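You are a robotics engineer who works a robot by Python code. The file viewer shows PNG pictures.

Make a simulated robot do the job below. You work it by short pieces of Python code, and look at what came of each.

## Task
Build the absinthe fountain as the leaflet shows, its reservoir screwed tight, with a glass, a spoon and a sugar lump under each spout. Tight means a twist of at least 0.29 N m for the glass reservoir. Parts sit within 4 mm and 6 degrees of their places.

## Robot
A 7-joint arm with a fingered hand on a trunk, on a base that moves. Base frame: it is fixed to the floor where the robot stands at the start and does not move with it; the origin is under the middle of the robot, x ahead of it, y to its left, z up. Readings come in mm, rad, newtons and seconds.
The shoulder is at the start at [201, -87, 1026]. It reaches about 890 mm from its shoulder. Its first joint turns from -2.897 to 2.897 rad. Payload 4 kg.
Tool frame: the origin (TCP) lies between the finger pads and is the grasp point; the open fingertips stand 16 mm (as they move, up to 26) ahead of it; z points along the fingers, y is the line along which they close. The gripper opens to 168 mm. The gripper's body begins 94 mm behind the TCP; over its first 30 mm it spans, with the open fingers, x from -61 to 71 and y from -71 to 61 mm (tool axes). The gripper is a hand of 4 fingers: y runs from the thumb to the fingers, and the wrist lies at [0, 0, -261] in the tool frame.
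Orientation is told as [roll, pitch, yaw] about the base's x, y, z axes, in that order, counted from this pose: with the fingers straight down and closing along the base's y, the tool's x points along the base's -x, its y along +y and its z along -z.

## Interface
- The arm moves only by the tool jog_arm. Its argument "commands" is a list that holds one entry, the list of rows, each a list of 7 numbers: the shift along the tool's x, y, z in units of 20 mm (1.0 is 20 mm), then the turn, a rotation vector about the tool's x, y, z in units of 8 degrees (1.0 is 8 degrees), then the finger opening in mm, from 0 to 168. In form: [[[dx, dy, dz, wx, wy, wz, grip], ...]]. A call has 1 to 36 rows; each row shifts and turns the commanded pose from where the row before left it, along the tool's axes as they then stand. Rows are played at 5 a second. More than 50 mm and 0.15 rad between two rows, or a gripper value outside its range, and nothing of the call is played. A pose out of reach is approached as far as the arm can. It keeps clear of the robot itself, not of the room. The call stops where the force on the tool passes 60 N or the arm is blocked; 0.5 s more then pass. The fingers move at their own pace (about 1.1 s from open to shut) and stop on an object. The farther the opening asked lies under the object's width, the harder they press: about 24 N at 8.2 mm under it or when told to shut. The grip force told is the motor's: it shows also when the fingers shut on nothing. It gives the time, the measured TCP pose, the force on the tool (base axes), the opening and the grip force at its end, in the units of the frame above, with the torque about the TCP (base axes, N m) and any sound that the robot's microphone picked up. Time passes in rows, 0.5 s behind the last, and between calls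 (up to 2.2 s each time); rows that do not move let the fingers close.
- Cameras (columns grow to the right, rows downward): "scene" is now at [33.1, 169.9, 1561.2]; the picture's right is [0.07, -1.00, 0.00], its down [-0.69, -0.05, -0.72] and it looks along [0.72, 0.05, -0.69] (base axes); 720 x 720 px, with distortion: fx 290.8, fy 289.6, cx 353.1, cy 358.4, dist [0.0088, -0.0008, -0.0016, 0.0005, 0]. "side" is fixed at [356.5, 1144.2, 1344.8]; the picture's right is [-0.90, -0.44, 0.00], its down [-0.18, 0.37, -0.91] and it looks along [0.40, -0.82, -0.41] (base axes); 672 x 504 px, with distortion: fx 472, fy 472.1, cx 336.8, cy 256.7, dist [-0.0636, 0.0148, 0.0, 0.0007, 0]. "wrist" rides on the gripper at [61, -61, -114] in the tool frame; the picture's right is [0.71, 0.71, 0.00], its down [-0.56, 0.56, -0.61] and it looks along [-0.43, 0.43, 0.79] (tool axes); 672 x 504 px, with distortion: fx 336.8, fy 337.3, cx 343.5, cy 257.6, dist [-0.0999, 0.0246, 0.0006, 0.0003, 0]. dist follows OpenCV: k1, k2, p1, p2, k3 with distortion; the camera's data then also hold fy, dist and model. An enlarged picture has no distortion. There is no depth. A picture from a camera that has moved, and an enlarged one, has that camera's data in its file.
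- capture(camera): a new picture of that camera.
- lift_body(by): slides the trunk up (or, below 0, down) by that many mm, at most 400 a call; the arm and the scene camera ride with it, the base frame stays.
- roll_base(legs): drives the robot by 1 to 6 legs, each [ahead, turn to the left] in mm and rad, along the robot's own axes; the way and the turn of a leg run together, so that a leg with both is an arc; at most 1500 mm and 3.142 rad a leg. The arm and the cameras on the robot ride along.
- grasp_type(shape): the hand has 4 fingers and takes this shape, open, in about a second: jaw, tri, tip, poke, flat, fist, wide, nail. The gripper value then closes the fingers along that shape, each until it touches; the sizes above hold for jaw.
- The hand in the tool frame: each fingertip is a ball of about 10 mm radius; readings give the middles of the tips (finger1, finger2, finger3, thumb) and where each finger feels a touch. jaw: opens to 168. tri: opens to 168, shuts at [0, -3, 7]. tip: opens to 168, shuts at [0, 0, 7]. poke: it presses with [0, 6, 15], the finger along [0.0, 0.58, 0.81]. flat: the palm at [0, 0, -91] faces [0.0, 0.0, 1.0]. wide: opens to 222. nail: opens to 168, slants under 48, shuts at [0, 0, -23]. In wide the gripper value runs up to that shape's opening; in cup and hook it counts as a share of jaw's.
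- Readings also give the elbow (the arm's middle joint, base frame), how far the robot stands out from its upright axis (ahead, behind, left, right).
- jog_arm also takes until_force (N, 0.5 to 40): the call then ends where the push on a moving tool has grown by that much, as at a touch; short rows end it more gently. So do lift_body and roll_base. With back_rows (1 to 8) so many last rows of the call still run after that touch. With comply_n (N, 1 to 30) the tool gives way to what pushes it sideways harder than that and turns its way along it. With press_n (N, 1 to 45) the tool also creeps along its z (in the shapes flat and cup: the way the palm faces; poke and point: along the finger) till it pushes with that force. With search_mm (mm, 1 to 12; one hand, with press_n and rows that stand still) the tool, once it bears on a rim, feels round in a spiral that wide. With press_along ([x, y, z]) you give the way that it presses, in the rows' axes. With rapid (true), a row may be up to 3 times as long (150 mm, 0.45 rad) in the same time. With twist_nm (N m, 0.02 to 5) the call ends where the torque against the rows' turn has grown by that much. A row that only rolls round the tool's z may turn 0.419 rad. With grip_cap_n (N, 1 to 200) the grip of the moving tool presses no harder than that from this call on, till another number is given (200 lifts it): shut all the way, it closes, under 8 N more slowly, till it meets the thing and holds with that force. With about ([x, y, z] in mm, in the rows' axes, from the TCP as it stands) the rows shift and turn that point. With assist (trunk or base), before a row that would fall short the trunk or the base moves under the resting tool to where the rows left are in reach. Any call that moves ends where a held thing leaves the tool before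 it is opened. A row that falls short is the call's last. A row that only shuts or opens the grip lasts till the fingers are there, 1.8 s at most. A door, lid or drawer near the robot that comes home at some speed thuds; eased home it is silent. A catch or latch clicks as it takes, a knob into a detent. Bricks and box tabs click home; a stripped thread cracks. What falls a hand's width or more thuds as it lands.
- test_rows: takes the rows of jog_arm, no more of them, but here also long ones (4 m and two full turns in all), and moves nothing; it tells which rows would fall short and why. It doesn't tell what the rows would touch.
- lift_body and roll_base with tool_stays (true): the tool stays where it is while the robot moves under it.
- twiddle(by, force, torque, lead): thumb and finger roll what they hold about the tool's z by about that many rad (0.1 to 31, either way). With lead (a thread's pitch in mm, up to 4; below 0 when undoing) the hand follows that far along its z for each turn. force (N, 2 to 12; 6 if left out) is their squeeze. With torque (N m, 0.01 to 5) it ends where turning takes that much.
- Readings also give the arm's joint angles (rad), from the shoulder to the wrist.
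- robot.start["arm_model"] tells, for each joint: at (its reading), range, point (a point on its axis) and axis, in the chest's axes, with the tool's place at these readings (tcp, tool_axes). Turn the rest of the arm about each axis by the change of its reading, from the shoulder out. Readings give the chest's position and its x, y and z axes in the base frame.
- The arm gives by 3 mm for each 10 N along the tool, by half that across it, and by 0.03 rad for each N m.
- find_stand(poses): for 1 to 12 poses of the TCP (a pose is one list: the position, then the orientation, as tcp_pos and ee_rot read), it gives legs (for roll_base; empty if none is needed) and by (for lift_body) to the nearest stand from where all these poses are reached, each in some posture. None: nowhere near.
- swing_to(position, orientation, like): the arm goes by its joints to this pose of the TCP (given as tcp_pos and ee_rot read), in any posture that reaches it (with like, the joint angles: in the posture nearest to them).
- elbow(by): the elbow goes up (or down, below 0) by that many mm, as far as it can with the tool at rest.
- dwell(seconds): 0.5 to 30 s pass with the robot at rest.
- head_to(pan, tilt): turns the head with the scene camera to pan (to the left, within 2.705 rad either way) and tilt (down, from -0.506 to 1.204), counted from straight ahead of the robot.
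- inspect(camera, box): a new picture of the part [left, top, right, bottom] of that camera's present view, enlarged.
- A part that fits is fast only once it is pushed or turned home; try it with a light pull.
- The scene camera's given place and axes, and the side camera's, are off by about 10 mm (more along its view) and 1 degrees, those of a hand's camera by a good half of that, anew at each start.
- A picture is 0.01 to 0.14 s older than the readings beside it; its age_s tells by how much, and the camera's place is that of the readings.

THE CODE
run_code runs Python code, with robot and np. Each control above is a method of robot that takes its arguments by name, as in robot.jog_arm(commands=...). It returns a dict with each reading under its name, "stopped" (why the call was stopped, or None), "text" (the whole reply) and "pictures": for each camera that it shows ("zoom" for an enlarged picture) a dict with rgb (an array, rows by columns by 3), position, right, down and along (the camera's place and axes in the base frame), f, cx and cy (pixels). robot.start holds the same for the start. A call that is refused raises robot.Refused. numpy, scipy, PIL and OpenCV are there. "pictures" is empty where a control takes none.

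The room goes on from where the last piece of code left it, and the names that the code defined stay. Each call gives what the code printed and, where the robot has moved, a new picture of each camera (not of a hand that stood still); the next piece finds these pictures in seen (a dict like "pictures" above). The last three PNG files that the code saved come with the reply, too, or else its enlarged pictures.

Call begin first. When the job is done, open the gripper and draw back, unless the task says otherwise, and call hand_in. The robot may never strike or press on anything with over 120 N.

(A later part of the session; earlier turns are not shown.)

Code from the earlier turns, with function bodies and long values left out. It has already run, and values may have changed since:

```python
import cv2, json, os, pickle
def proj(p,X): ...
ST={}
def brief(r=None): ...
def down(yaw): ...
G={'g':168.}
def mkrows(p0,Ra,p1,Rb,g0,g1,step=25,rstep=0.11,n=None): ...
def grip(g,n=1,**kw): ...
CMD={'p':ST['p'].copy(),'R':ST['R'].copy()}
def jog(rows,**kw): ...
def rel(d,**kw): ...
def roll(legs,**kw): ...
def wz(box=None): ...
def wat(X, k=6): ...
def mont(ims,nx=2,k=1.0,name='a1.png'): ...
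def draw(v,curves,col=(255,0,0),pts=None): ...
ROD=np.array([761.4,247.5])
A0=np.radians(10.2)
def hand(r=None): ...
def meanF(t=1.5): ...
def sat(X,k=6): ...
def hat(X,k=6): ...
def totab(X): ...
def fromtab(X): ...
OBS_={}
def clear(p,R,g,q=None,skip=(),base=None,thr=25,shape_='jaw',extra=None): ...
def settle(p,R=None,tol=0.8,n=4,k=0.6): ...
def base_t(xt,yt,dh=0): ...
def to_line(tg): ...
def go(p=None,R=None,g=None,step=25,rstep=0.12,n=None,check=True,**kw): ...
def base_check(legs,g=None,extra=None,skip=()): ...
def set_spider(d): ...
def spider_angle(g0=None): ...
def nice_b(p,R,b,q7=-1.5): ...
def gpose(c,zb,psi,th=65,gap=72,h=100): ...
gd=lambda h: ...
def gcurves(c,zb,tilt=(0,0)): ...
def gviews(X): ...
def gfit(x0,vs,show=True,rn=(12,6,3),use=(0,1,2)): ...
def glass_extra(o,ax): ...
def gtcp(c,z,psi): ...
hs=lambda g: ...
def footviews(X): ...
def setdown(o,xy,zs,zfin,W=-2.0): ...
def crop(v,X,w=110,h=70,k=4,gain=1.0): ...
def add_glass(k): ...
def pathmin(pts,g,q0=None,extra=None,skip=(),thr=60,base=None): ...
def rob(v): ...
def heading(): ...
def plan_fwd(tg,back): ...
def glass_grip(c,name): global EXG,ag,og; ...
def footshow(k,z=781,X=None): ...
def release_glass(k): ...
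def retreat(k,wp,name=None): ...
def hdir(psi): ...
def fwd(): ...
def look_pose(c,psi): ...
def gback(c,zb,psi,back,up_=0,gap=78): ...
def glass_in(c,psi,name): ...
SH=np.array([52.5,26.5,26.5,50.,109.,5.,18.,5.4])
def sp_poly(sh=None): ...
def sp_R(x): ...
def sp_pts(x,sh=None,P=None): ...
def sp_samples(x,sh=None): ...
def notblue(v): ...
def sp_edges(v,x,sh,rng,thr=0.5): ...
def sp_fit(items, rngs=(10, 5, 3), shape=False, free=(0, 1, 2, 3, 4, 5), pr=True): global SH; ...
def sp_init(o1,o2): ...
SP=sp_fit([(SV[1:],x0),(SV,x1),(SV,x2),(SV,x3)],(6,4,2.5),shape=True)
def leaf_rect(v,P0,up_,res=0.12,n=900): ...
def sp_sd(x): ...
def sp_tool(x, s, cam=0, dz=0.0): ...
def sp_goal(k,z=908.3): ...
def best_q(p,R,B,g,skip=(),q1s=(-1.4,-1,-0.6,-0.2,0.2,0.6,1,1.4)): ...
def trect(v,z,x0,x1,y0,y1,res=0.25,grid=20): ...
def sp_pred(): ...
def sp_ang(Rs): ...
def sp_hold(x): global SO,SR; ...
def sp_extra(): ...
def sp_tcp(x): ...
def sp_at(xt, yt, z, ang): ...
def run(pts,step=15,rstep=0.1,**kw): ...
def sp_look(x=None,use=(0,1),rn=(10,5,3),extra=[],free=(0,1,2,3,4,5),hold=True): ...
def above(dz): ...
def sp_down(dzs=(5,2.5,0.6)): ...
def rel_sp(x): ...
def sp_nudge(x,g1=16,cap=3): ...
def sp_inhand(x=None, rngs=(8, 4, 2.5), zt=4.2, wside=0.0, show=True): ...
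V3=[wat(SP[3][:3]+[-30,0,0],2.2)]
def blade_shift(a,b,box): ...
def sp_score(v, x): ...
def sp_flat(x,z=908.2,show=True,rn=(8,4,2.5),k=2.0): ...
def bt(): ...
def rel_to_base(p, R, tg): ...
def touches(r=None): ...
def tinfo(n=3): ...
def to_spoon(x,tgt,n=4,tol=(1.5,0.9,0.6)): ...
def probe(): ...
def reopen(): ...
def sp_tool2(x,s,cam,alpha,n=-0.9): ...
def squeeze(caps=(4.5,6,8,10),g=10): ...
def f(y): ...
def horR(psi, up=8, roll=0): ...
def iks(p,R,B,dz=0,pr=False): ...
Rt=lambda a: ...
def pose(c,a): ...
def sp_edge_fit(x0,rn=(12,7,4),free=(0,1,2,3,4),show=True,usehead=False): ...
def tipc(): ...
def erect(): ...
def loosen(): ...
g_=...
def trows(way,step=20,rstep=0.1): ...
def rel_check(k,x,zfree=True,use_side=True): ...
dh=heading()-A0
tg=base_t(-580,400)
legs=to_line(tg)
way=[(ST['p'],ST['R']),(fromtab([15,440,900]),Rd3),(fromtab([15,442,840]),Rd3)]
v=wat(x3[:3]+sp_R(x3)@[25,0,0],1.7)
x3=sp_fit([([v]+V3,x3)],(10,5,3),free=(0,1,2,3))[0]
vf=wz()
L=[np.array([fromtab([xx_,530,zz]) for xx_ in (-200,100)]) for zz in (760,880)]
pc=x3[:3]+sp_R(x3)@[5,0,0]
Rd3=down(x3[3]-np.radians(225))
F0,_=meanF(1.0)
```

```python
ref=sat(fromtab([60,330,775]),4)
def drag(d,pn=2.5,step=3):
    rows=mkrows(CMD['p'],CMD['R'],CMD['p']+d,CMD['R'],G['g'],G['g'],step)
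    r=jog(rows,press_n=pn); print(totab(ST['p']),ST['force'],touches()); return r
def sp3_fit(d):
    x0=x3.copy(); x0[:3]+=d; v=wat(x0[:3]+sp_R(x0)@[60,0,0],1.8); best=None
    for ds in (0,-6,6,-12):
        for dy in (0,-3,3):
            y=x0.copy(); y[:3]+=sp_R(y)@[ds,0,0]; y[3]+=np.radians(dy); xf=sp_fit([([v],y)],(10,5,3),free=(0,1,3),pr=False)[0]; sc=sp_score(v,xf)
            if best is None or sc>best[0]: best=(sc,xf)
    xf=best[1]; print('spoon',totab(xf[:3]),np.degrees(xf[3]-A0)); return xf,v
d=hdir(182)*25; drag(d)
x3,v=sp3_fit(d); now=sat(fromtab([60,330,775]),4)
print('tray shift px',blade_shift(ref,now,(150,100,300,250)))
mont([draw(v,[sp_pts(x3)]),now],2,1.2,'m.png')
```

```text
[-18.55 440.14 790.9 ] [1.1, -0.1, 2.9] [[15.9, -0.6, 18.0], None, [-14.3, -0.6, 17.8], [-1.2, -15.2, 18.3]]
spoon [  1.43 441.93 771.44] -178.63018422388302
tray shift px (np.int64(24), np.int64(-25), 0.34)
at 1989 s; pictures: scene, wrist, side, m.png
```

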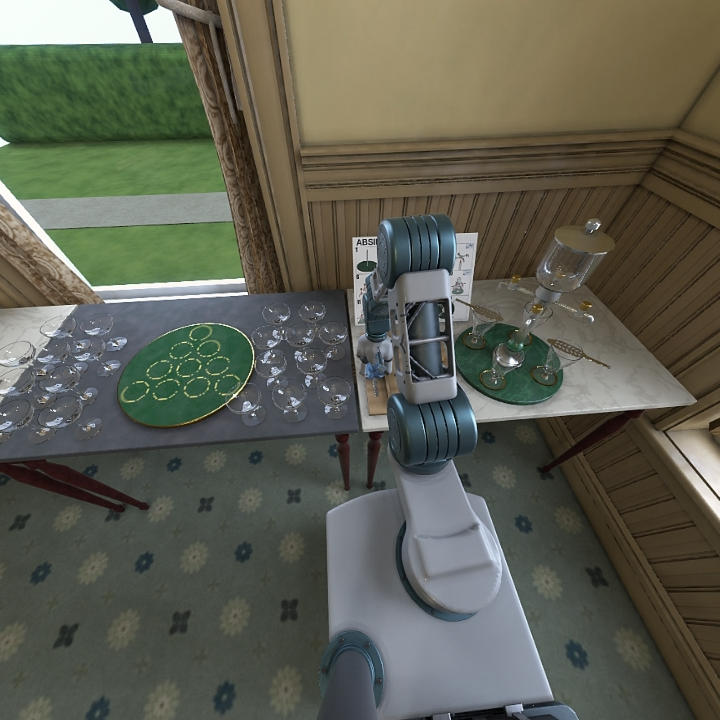

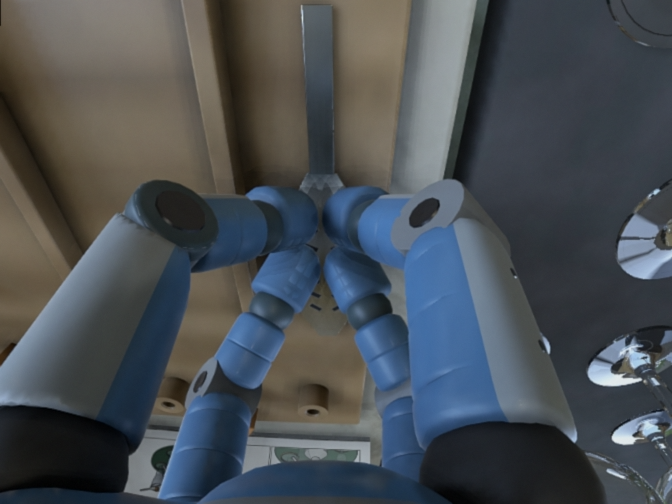

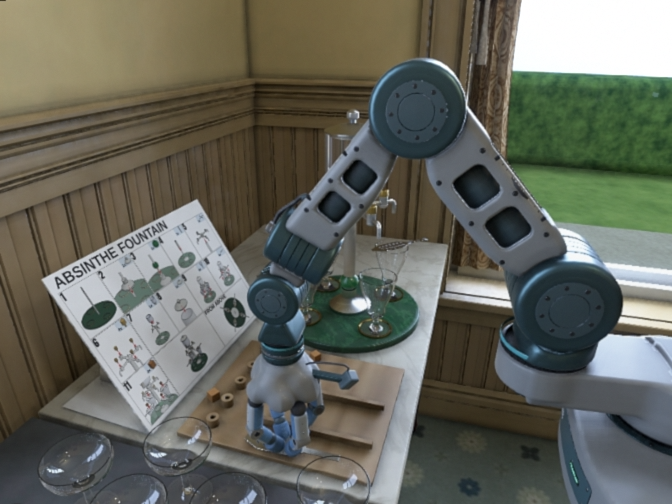

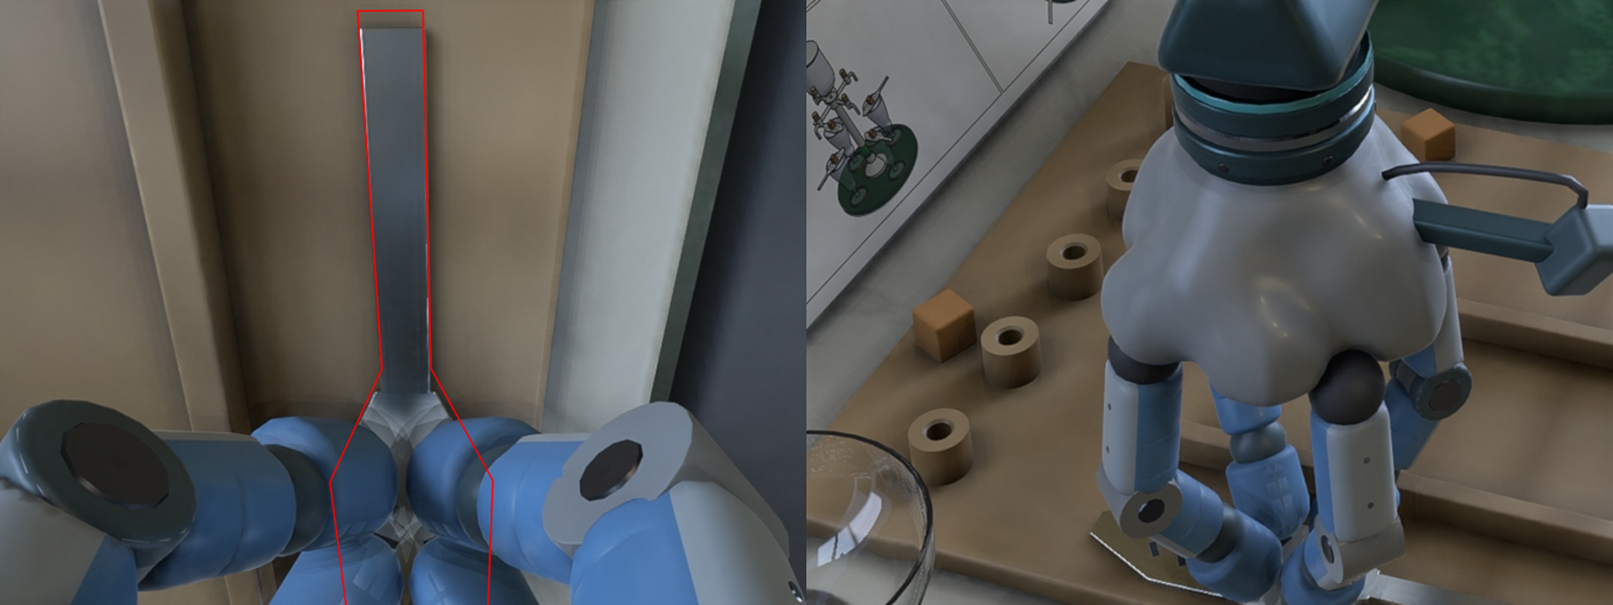

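```python
TB=(80,235,200,325)
print('tray shift px',blade_shift(ref,now,TB))
def sp3_fit(guess):
    x0=np.array(guess,float); v=wat(x0[:3]+sp_R(x0)@[60,0,0],1.6); best=None
    for ds in np.arange(-24,10,4):
        y=x0.copy(); y[:3]+=sp_R(y)@[ds,0,0]; xf=sp_fit([([v],y)],(8,4,2.5),free=(0,1,3),pr=False)[0]
        # end of the handle counts extra
        g=cv2.GaussianBlur(np.asarray(v['rgb']).astype(np.float32),(0,0),1.0); e=0
        for t in (-3,0,3):
            a,b=proj(v,xf[:3]+sp_R(xf)@[SH[4]-0.8,t,0]),proj(v,xf[:3]+sp_R(xf)@[SH[4]+0.8,t,0])
            if min(a[1],b[1])>1: e+=np.linalg.norm(g[int(a[1]),int(a[0])]-g[int(b[1]),int(b[0])])
        sc=sp_score(v,xf)+min(e/3,30)*0.2
        if best is None or sc>best[0]: best=(sc,xf)
    xf=best[1]; print('spoon',totab(xf[:3]),round(np.degrees(xf[3]-A0),1),'tips at',rel_sp(xf)[:2]); return xf,v
x3,v=sp3_fit(x3)
def reseat(s=-8):
    rel([0,0,5],step=2.5,check=False); pc=x3[:3]+sp_R(x3)@[s,0,0]
    go(np.r_[pc[:2],795],down(x3[3]-np.radians(225)),step=8); settle(np.r_[pc[:2],793],n=2)
reseat()
jog([[0,0,0,0,0,0,G['g']]]*10,press_n=4); print(totab(ST['p']),ST['force'],touches())
d=hdir(182)*24; drag(d,4,2)
g_=x3.copy(); g_[:3]+=d; x3,v=sp3_fit(g_); now=sat(fromtab([60,330,775]),4)
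print('tray shift px',blade_shift(ref,now,TB))
mont([draw(v,[sp_pts(x3)]),now],2,1.2,'m.png')
```

```text
tray shift px (np.int64(0), np.int64(0), 0.8)
Traceback (most recent call last):
  File "code277", line 15, in <module>
    x3,v=sp3_fit(x3)
         ~~~~~~~^^^^
  File "code277", line 6, in sp3_fit
    y=x0.copy(); y[:3]+=sp_R(y)@[ds,0,0]; xf=sp_fit([([v],y)],(8,4,2.5),free=(0,1,3),pr=False)[0]
                                             ~~~~~~^^^^^^^^^^^^^^^^^^^^^^^^^^^^^^^^^^^^^^^^^^^
  File "code172", line 42, in sp_fit
    s=least_squares(f,y0,loss='cauchy',f_scale=0.8,x_scale=sc_)
  File "code172", line 40, in f
    return np.concatenate(out)
           ~~~~~~~~~~~~~~^^^^^
ValueError: need at least one array to concatenate
at 1989 s; pictures: 2628_zoom.png
```

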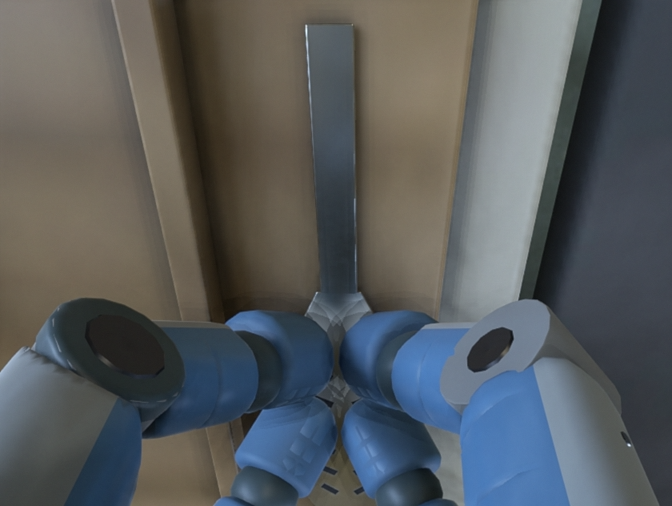

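```python
def sp3_fit(guess):
    x0=np.array(guess,float); v=wat(x0[:3]+sp_R(x0)@[60,0,0],1.6); best=None
    g=cv2.GaussianBlur(np.asarray(v['rgb']).astype(np.float32),(0,0),1.0)
    for ds in np.arange(-24,10,4):
        y=x0.copy(); y[:3]+=sp_R(y)@[ds,0,0]
        try: xf=sp_fit([([v],y)],(8,4,2.5),free=(0,1,3),pr=False)[0]
        except Exception: continue
        e=0
        for t in (-3,0,3):
            a,b=proj(v,xf[:3]+sp_R(xf)@[SH[4]-0.8,t,0]),proj(v,xf[:3]+sp_R(xf)@[SH[4]+0.8,t,0])
            if min(a[1],b[1])>1 and max(a[1],b[1])<500 and 0<a[0]<670: e+=np.linalg.norm(g[int(a[1]),int(a[0])]-g[int(b[1]),int(b[0])])
        sc=sp_score(v,xf)+min(e/3,30)*0.2
        if best is None or sc>best[0]: best=(sc,xf)
    xf=best[1]; print('spoon',totab(xf[:3]),round(np.degrees(xf[3]-A0),1),'tips at',rel_sp(xf)[:2]); return xf,v
x3,v=sp3_fit(x3)
def reseat(s=-8):
    rel([0,0,5],step=2.5,check=False); pc=x3[:3]+sp_R(x3)@[s,0,0]
    go(np.r_[pc[:2],795],down(x3[3]-np.radians(225)),step=8); settle(np.r_[pc[:2],793],n=2)
reseat()
jog([[0,0,0,0,0,0,G['g']]]*10,press_n=4); print(totab(ST['p']),ST['force'],touches())
d=hdir(182)*24; drag(d,4,2)
g_=x3.copy(); g_[:3]+=d; x3,v=sp3_fit(g_); now=sat(fromtab([60,330,775]),4)
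print('tray shift px',blade_shift(ref,now,TB))
mont([draw(v,[sp_pts(x3)]),now],2,1.2,'m.png')
```

```text
spoon [  3.55 440.79 771.46] -179.4 tips at [22.07  0.64]
settled [-0.9  -0.35 -0.2 ] [-0.001, 0.003, 0.002]
[ 11.96 440.85 789.1 ] [0.7, 0.1, 6.1] [[16.3, -2.6, 17.2], None, [-14.8, -2.1, 18.4], [1.8, -14.9, 18.6]]
[-11.71 440.33 788.9 ] [1.5, -0.1, 4.6] [[14.4, -2.6, 18.2], None, None, [2.0, -16.4, 17.7]]
spoon [ -2.54 441.45 771.48] -179.1 tips at [9.11 1.17]
tray shift px (np.int64(0), np.int64(0), 0.8)
at 1998 s; pictures: scene, wrist, side, m.png
```

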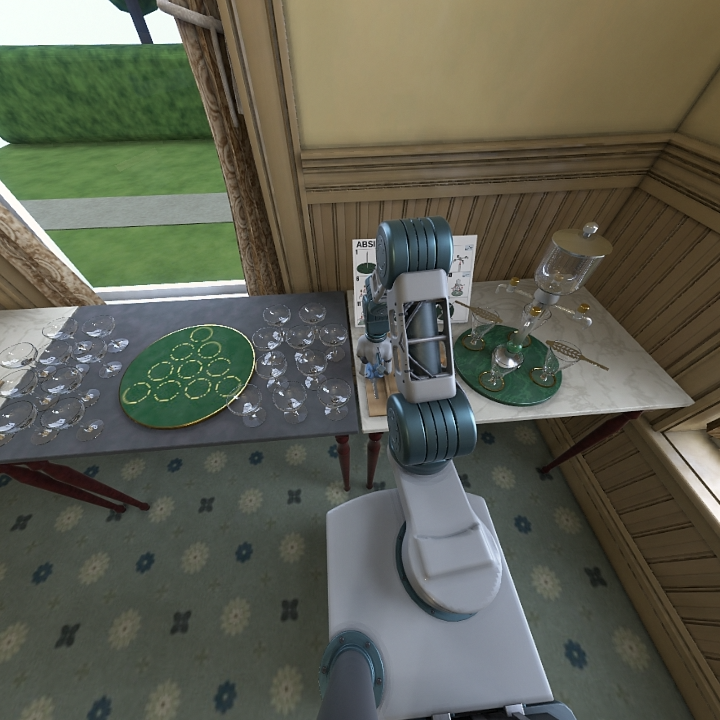

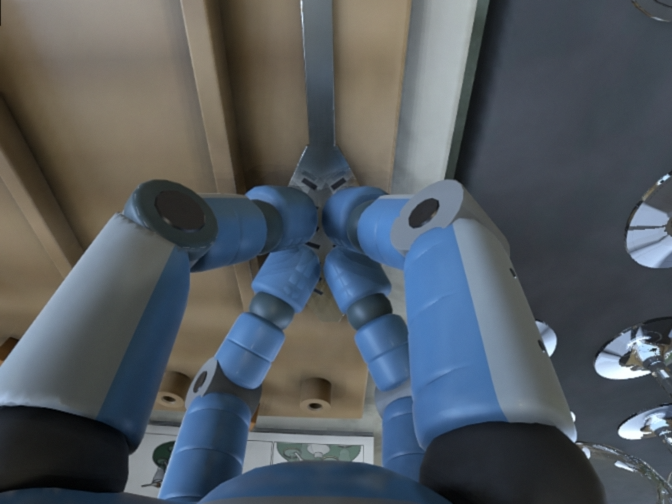

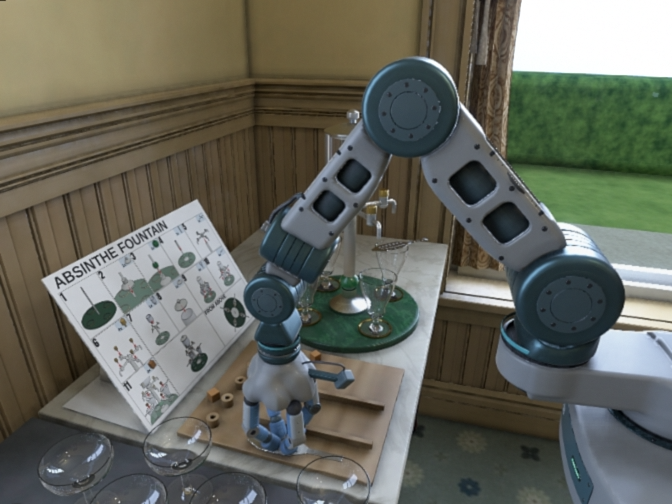

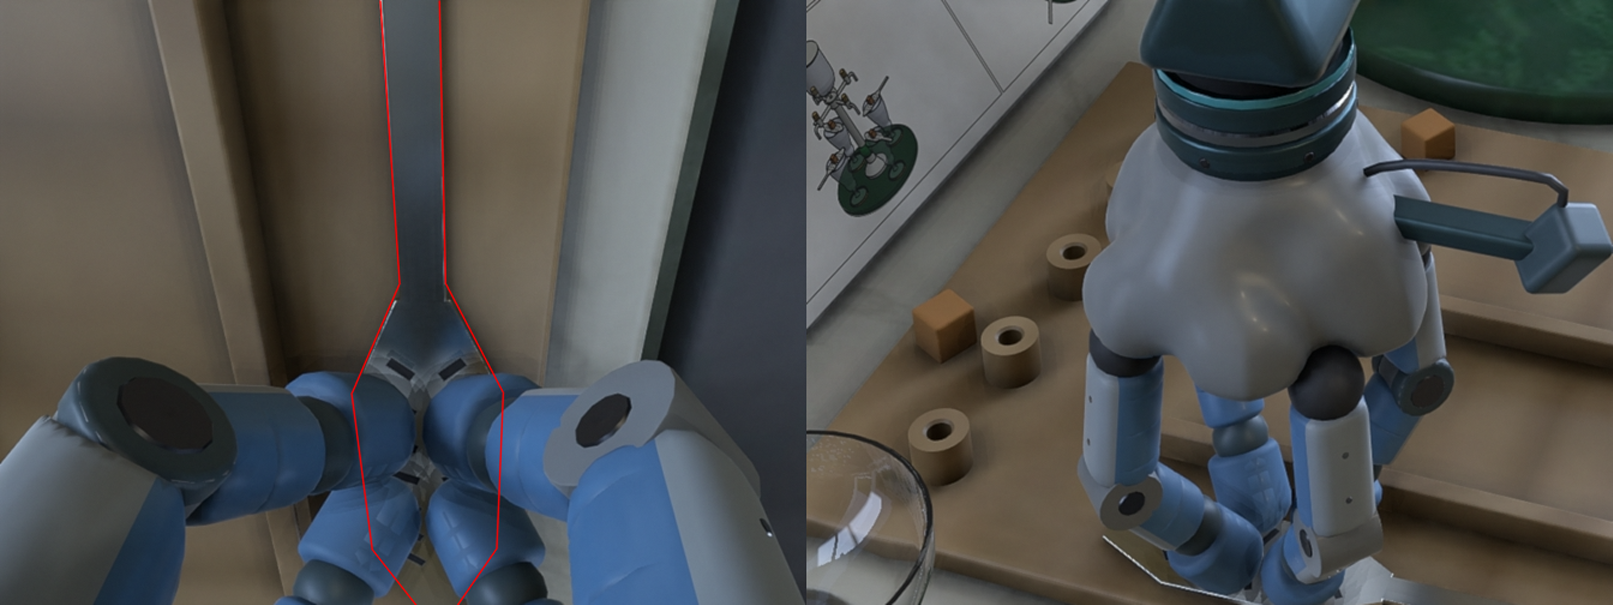

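```python
rel([0,0,12],step=4,check=False); grip(0,3,grip_cap_n=8); hand()
def behind(ds=18):
    pc=x3[:3]+sp_R(x3)@[-51.6-ds,0,0]; Rr=down(x3[3]-np.radians(225)); return pc,Rr
pc,Rr=behind(21); print(clear(np.r_[pc[:2],787],Rr,4,ST['joint angles'],thr=30))
go(np.r_[pc[:2],801],Rr,step=10); settle(np.r_[pc[:2],796],Rr,n=3)
x3,v=sp3_fit(x3)
mont([draw(v,[sp_pts(x3)]),sat(pc,6)],2,1.2,'m.png')
```

```text
w 0.2 gf 7.7 tips [[10.5, 0.0, 9.1], [-0.3, 9.4, 8.5], [-9.7, -0.1, 8.1], [0.5, -9.6, 7.8]] touch []
[(-2.4, 'sp3', 't0'), (-1.0, 'tray', 't0'), (8.7, 'table', 't0'), (11.4, 'hold3', 'f2'), (14.4, 'railL', 'f3'), (16.7, 'coupes', 'palm'), (29.9, 'hold2', 'f2')]
settled [-1.73  0.97 -0.4 ] [-0.001, -0.001, -0.004]
spoon [ -1.48 440.86 771.51] -178.9 tips at [-73.12   1.22]
at 2005 s; pictures: scene, wrist, side, m.png
```

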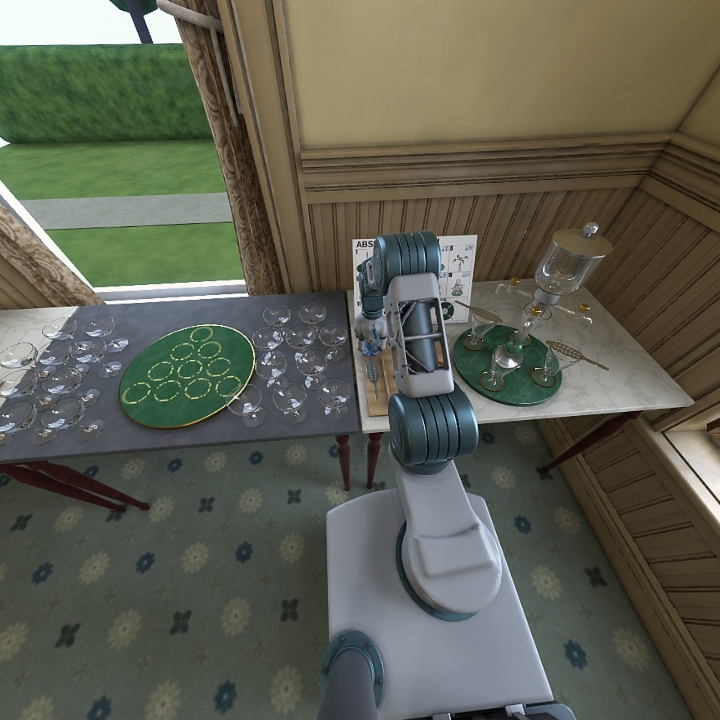

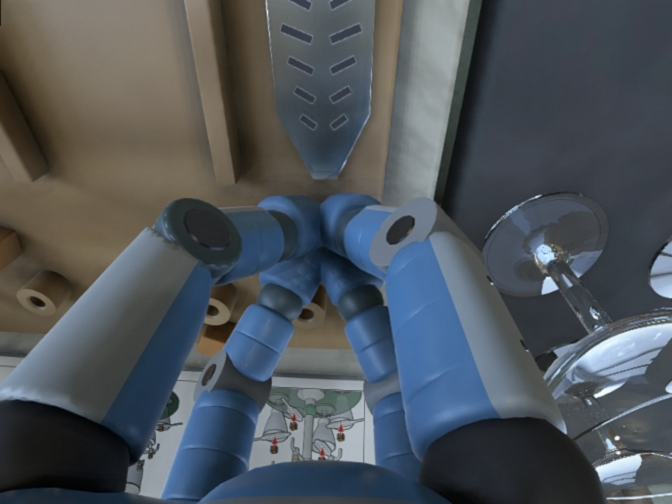

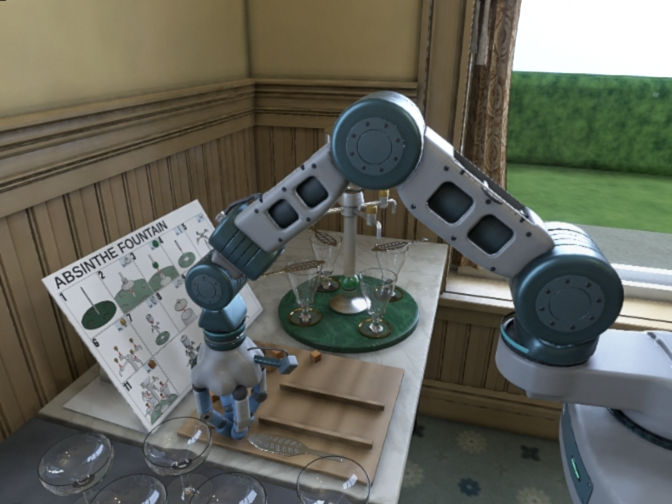

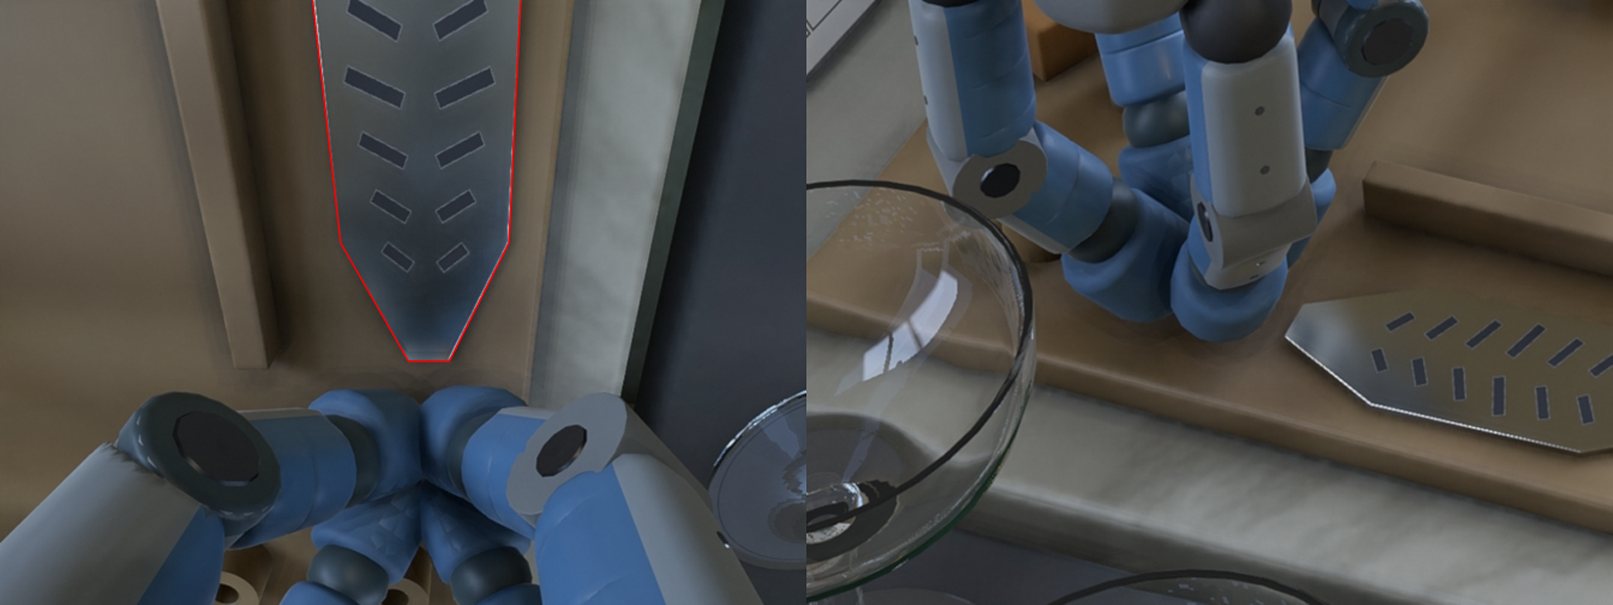

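```python
def tipfit(guess):
    x0=np.array(guess,float); v=wat(x0[:3]+sp_R(x0)@[-20,0,0],1.6); best=None
    for ds in (0,-5,5,-10,-15):
        for dy in (0,-4,4):
            y=x0.copy(); tp=y[:3]+sp_R(y)@[-51.6+ds,0,0]; y[3]+=np.radians(dy); y[:3]=tp+sp_R(y)@[51.6,0,0]
            try: xf=sp_fit([([v],y)],(8,4,2.5),free=(0,1,3),pr=False)[0]
            except Exception: continue
            sc=sp_score(v,xf)
            if best is None or sc>best[0]: best=(sc,xf)
    xf=best[1]; print('spoon',totab(xf[:3]),round(np.degrees(xf[3]-A0),1),'tips at',rel_sp(xf)[:2]); return xf,v
rel(sp_R(x3)@[3,-1.2,-3],step=1.5,check=False)
jog([[0,0,0,0,0,0,G['g']]]*8,press_n=3); print(totab(ST['p']),ST['force'],touches())
d=sp_R(x3)@[35,0,0]; d[2]=0; drag(d,3,2)
g_=x3.copy(); g_[:3]+=d*0.85; x3,v=tipfit(g_); now=sat(fromtab([60,330,775]),4)
print('tray shift px',blade_shift(ref,now,TB))
mont([draw(v,[sp_pts(x3)]),now],2,1.2,'m.png')
```

```text
[ 69.05 444.19 789.  ] [-0.9, 0.4, 3.2] [None, None, None, None]
[ 33.82 441.49 788.9 ] [0.6, 0.4, 3.1] [None, None, None, None]
spoon [-30.42 439.65 771.55] -177.1 tips at [-64.29   1.62]
tray shift px (np.int64(25), np.int64(-10), 0.47)
at 2012 s; pictures: scene, wrist, side, m.png
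```

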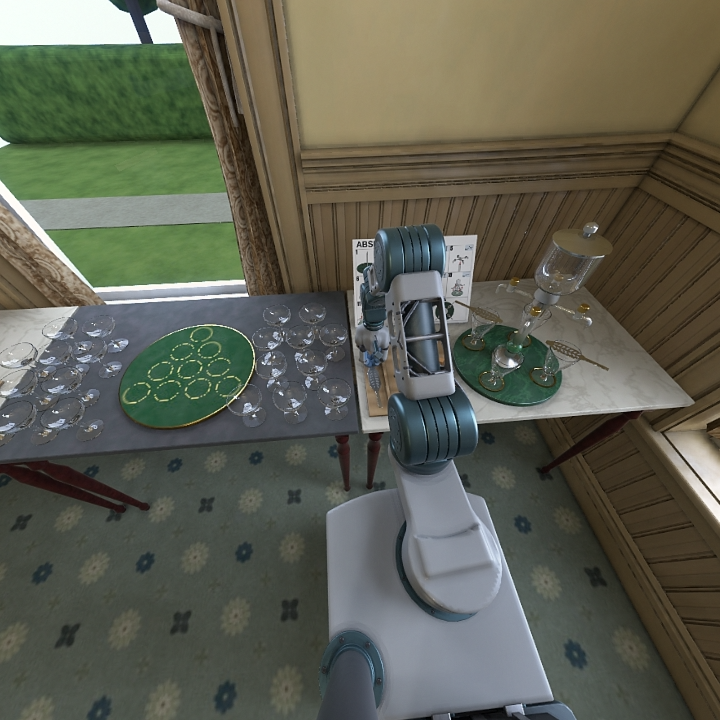

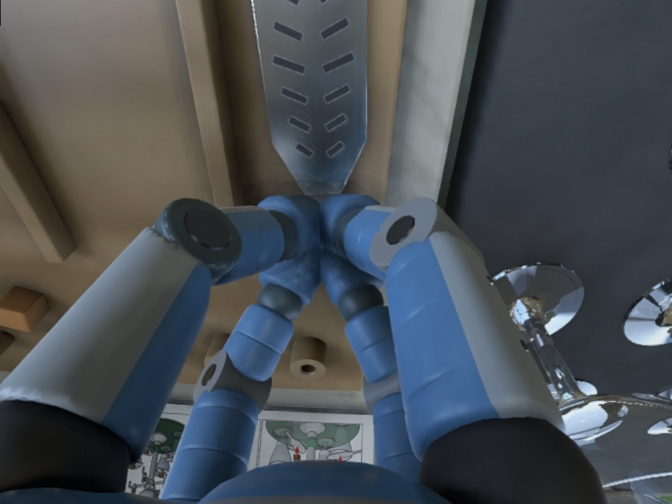

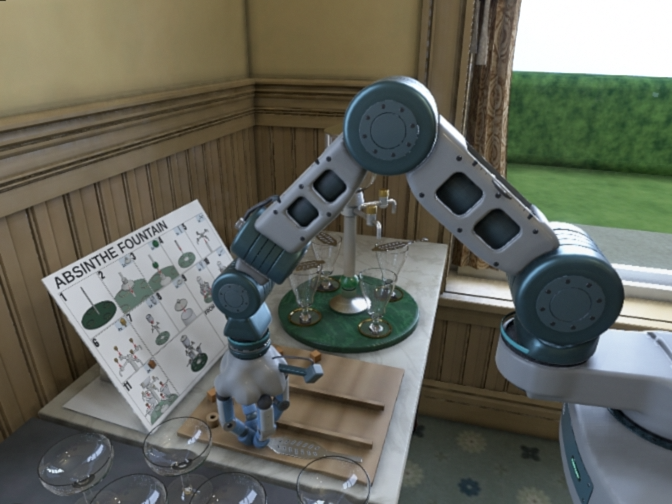

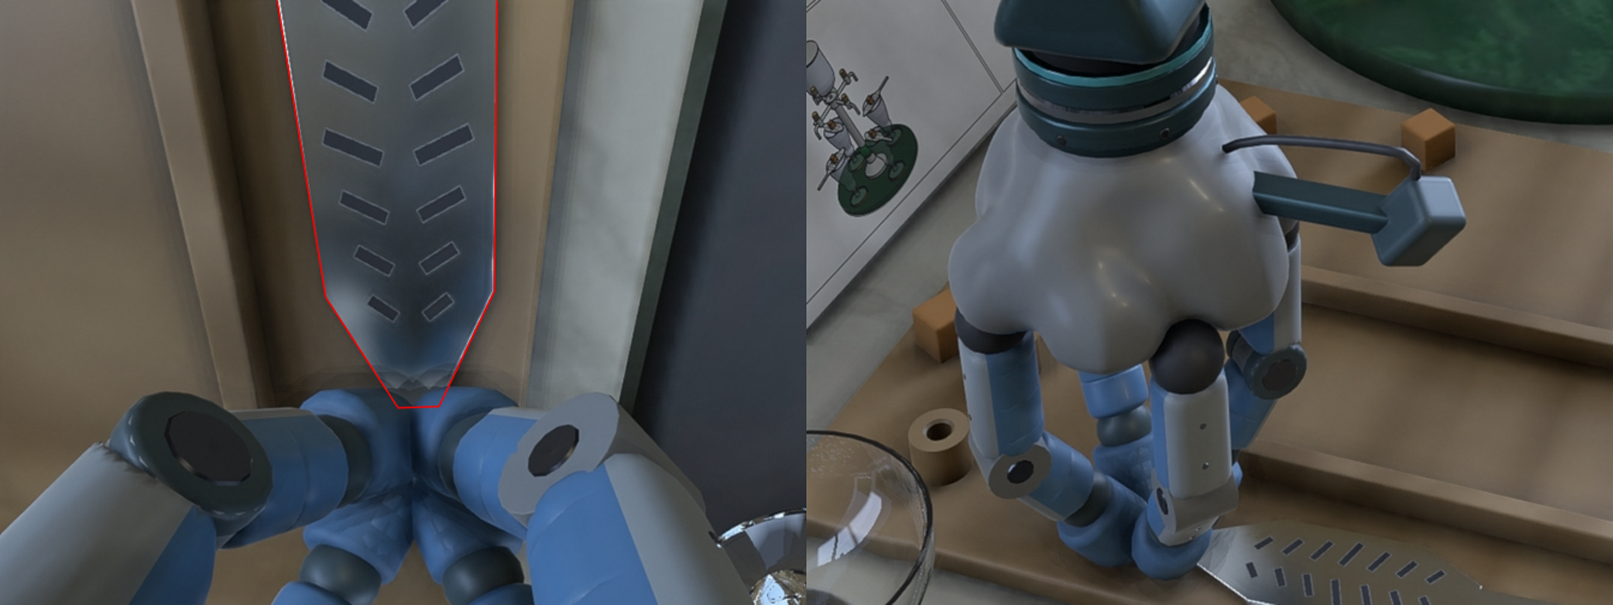

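```python
def push(L,yaw_t=-180.0):
    global x3
    e=np.degrees(x3[3]-A0)-yaw_t; e=(e+180)%360-180
    lat=np.clip(np.radians(e)*60,-0.13*L,0.13*L)
    d=sp_R(x3)@[L,lat,0]; d[2]=0; drag(d,3,2)
    g_=x3.copy(); g_[:3]+=d; g_[3]-=lat/70; x3,v=tipfit(g_); return v
for L in (28,28,26):
    v=push(L)
    if abs(rel_sp(x3)[0]+64)>4 or abs(totab(x3[:3])[1]-437)>7: break
now=sat(fromtab([60,330,775]),4); print('tray shift px',blade_shift(ref,now,(80,320,160,420)))
s_=sat(fromtab([-170,440,770]),6)
mont([draw(v,[sp_pts(x3)]),draw(s_,[sp_pts(x3)])],2,1.2,'m.png')
```

```text
[  7.23 436.62 789.1 ] [0.5, 0.6, 3.1] [None, None, None, None]
spoon [-57.   435.47 771.55] -177.9 tips at [-64.28   1.36]
[-21.61 433.88 789.6 ] [0.0, -0.1, 0.9] [None, None, None, None]
spoon [-86.39 432.81 771.57] -177.7 tips at [-64.81   1.7 ]
[-47.54 432.05 789.9 ] [0.8, -0.4, 3.0] [None, None, None, None]
spoon [-111.56  431.32  771.59] -178.3 tips at [-64.06   1.34]
tray shift px (np.int64(0), np.int64(0), 0.98)
at 2021 s; pictures: scene, wrist, side, m.png
```

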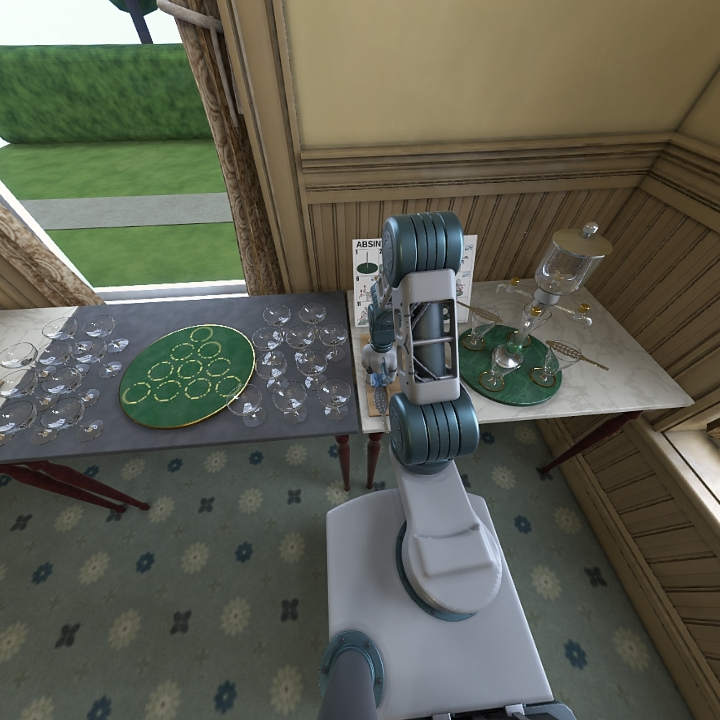

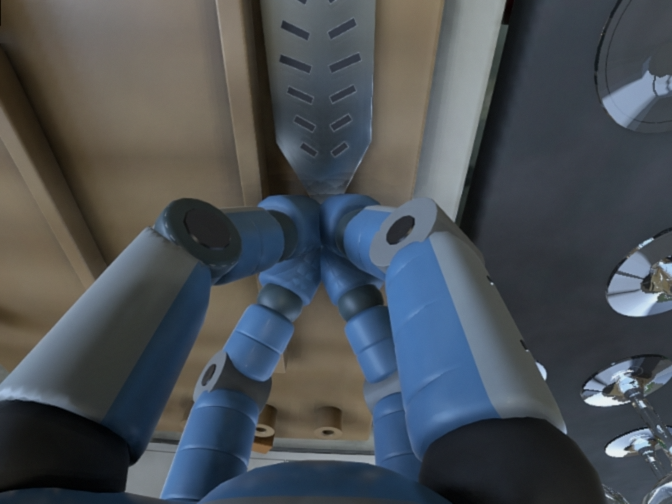

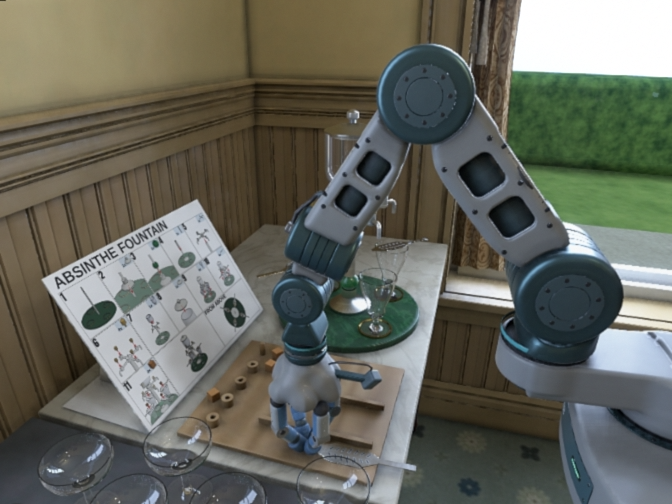

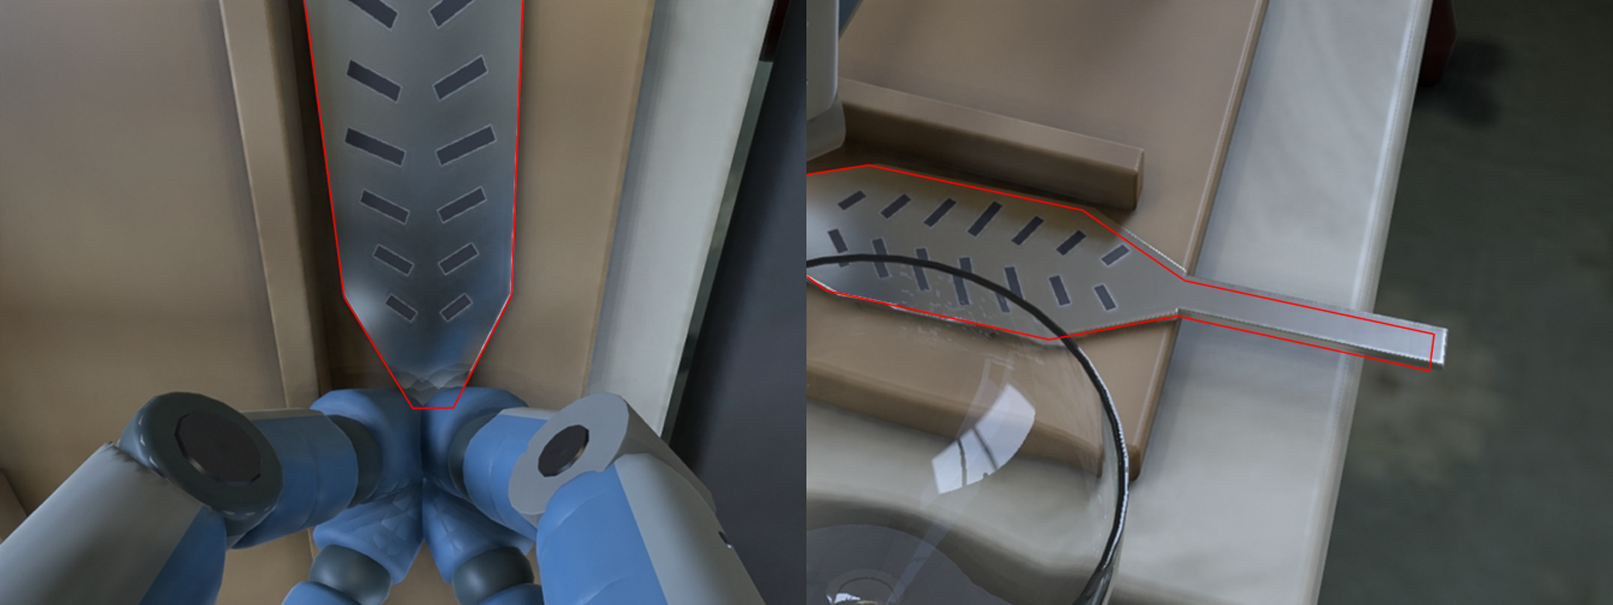

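```python
import inspect as _i
print(x3, totab(x3[:3]))
brief()
```

```text
[575.23 652.24 771.59  -2.93  -0.     0.02] [-111.56  431.32  771.59]
t 2021.4 tcp [638.1 664.3 789.9] rot [0.002, 0.001, -0.59] F [ 0.8 -0.4  3. ] M [-0.02, 0.0, -0.01] w 0.2 gf 7.9 q [-0.07, -0.0, 0.56, 2.2, -0.0, 0.38, -0.73]
at 2021 s; pictures: none, as the robot has not moved
```

```python
v=push(12)
vs=sat(x3[:3]+sp_R(x3)@[30,0,0],6)
mont([draw(v,[sp_pts(x3)]),draw(vs,[sp_pts(x3)])],2,1.3,'m.png')
```

```text
[-59.77 428.46 790.1 ] [0.8, 0.8, 3.9] [None, None, None, None]
spoon [-123.5   429.78  771.61] -179.0 tips at [-63.75   2.58]
at 2023 s; pictures: scene, wrist, side, m.png
```

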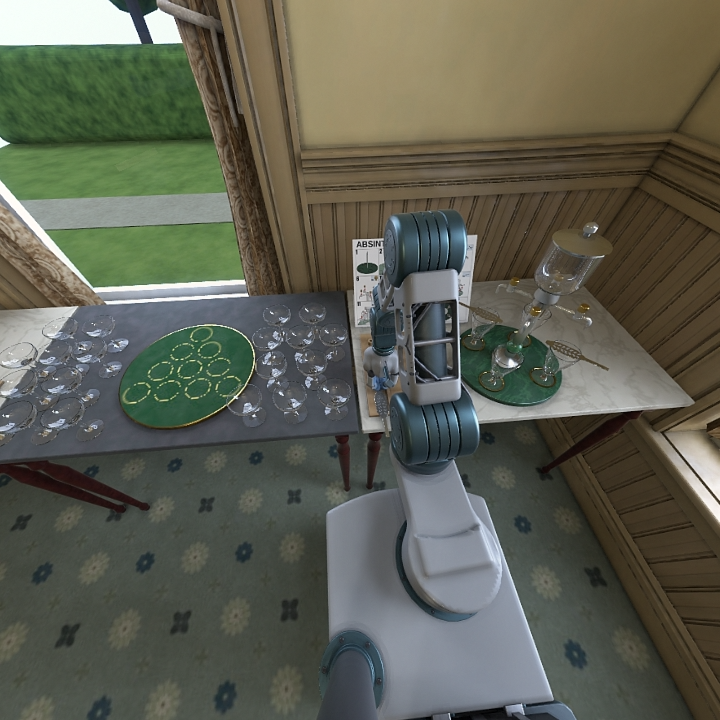

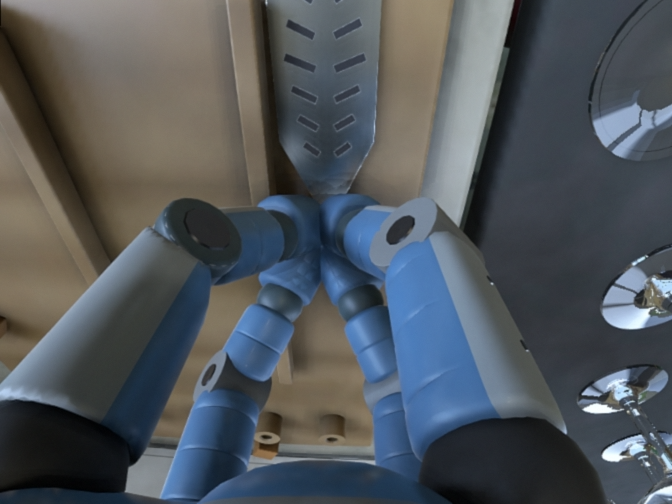

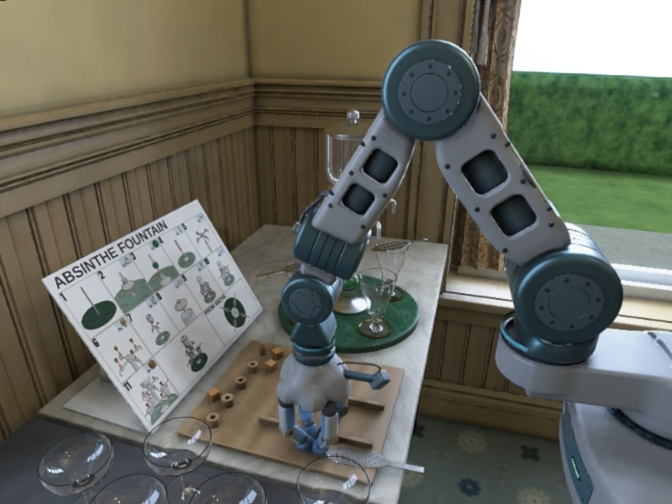

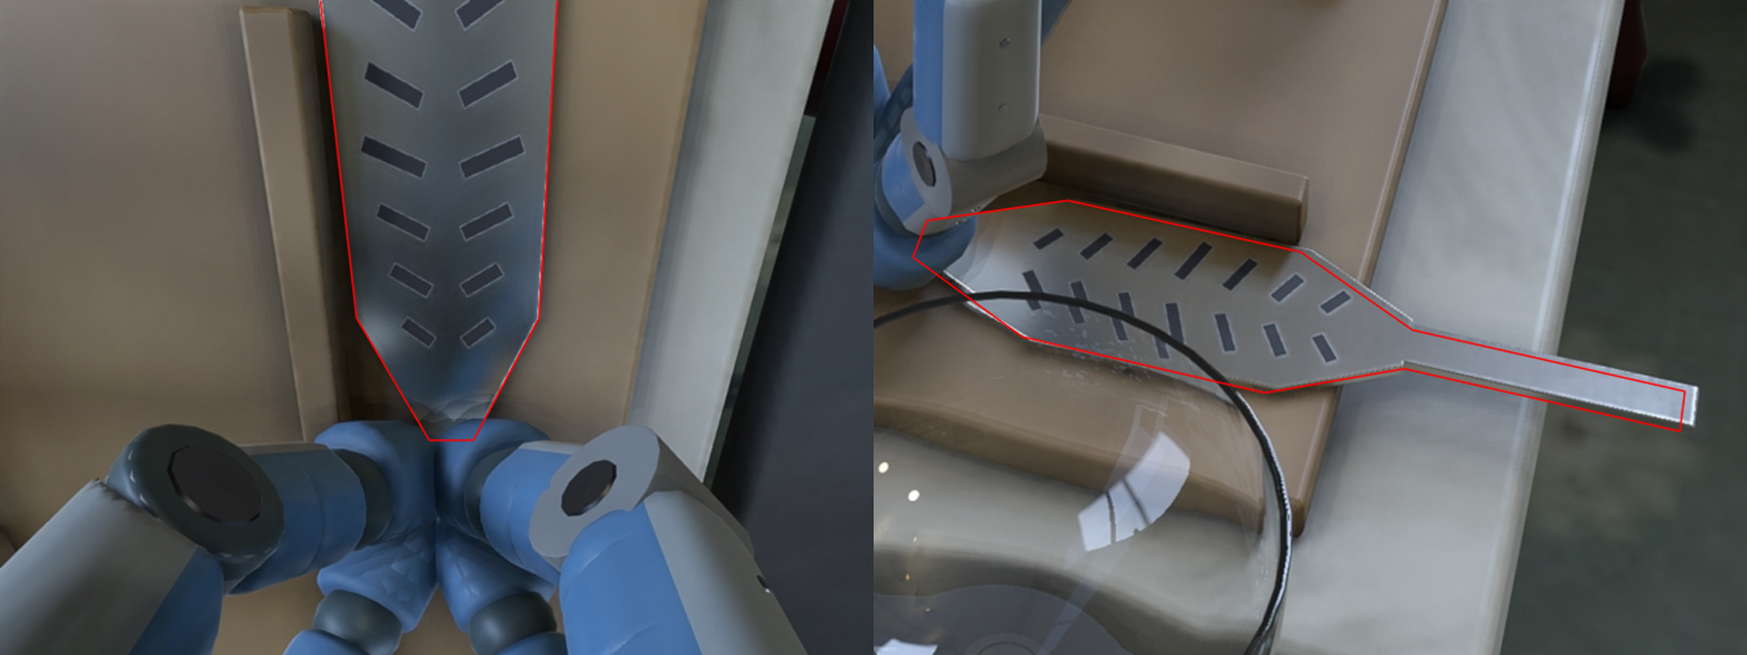

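```python
d=hdir(180)*13+hdir(90)*1.0; drag(d,3,2)
g_=x3.copy(); g_[:3]+=d; x3,v=tipfit(g_)
vs=sat(x3[:3]+sp_R(x3)@[30,0,0],6)
mont([draw(v,[sp_pts(x3)]),draw(vs,[sp_pts(x3)])],2,1.3,'m.png')
```

```text
[-73.42 430.51 790.2 ] [1.1, 0.2, 4.0] [None, None, None, None]
spoon [-136.56  430.28  771.63] -177.7 tips at [-63.14   2.49]
at 2025 s; pictures: scene, wrist, side, m.png
```

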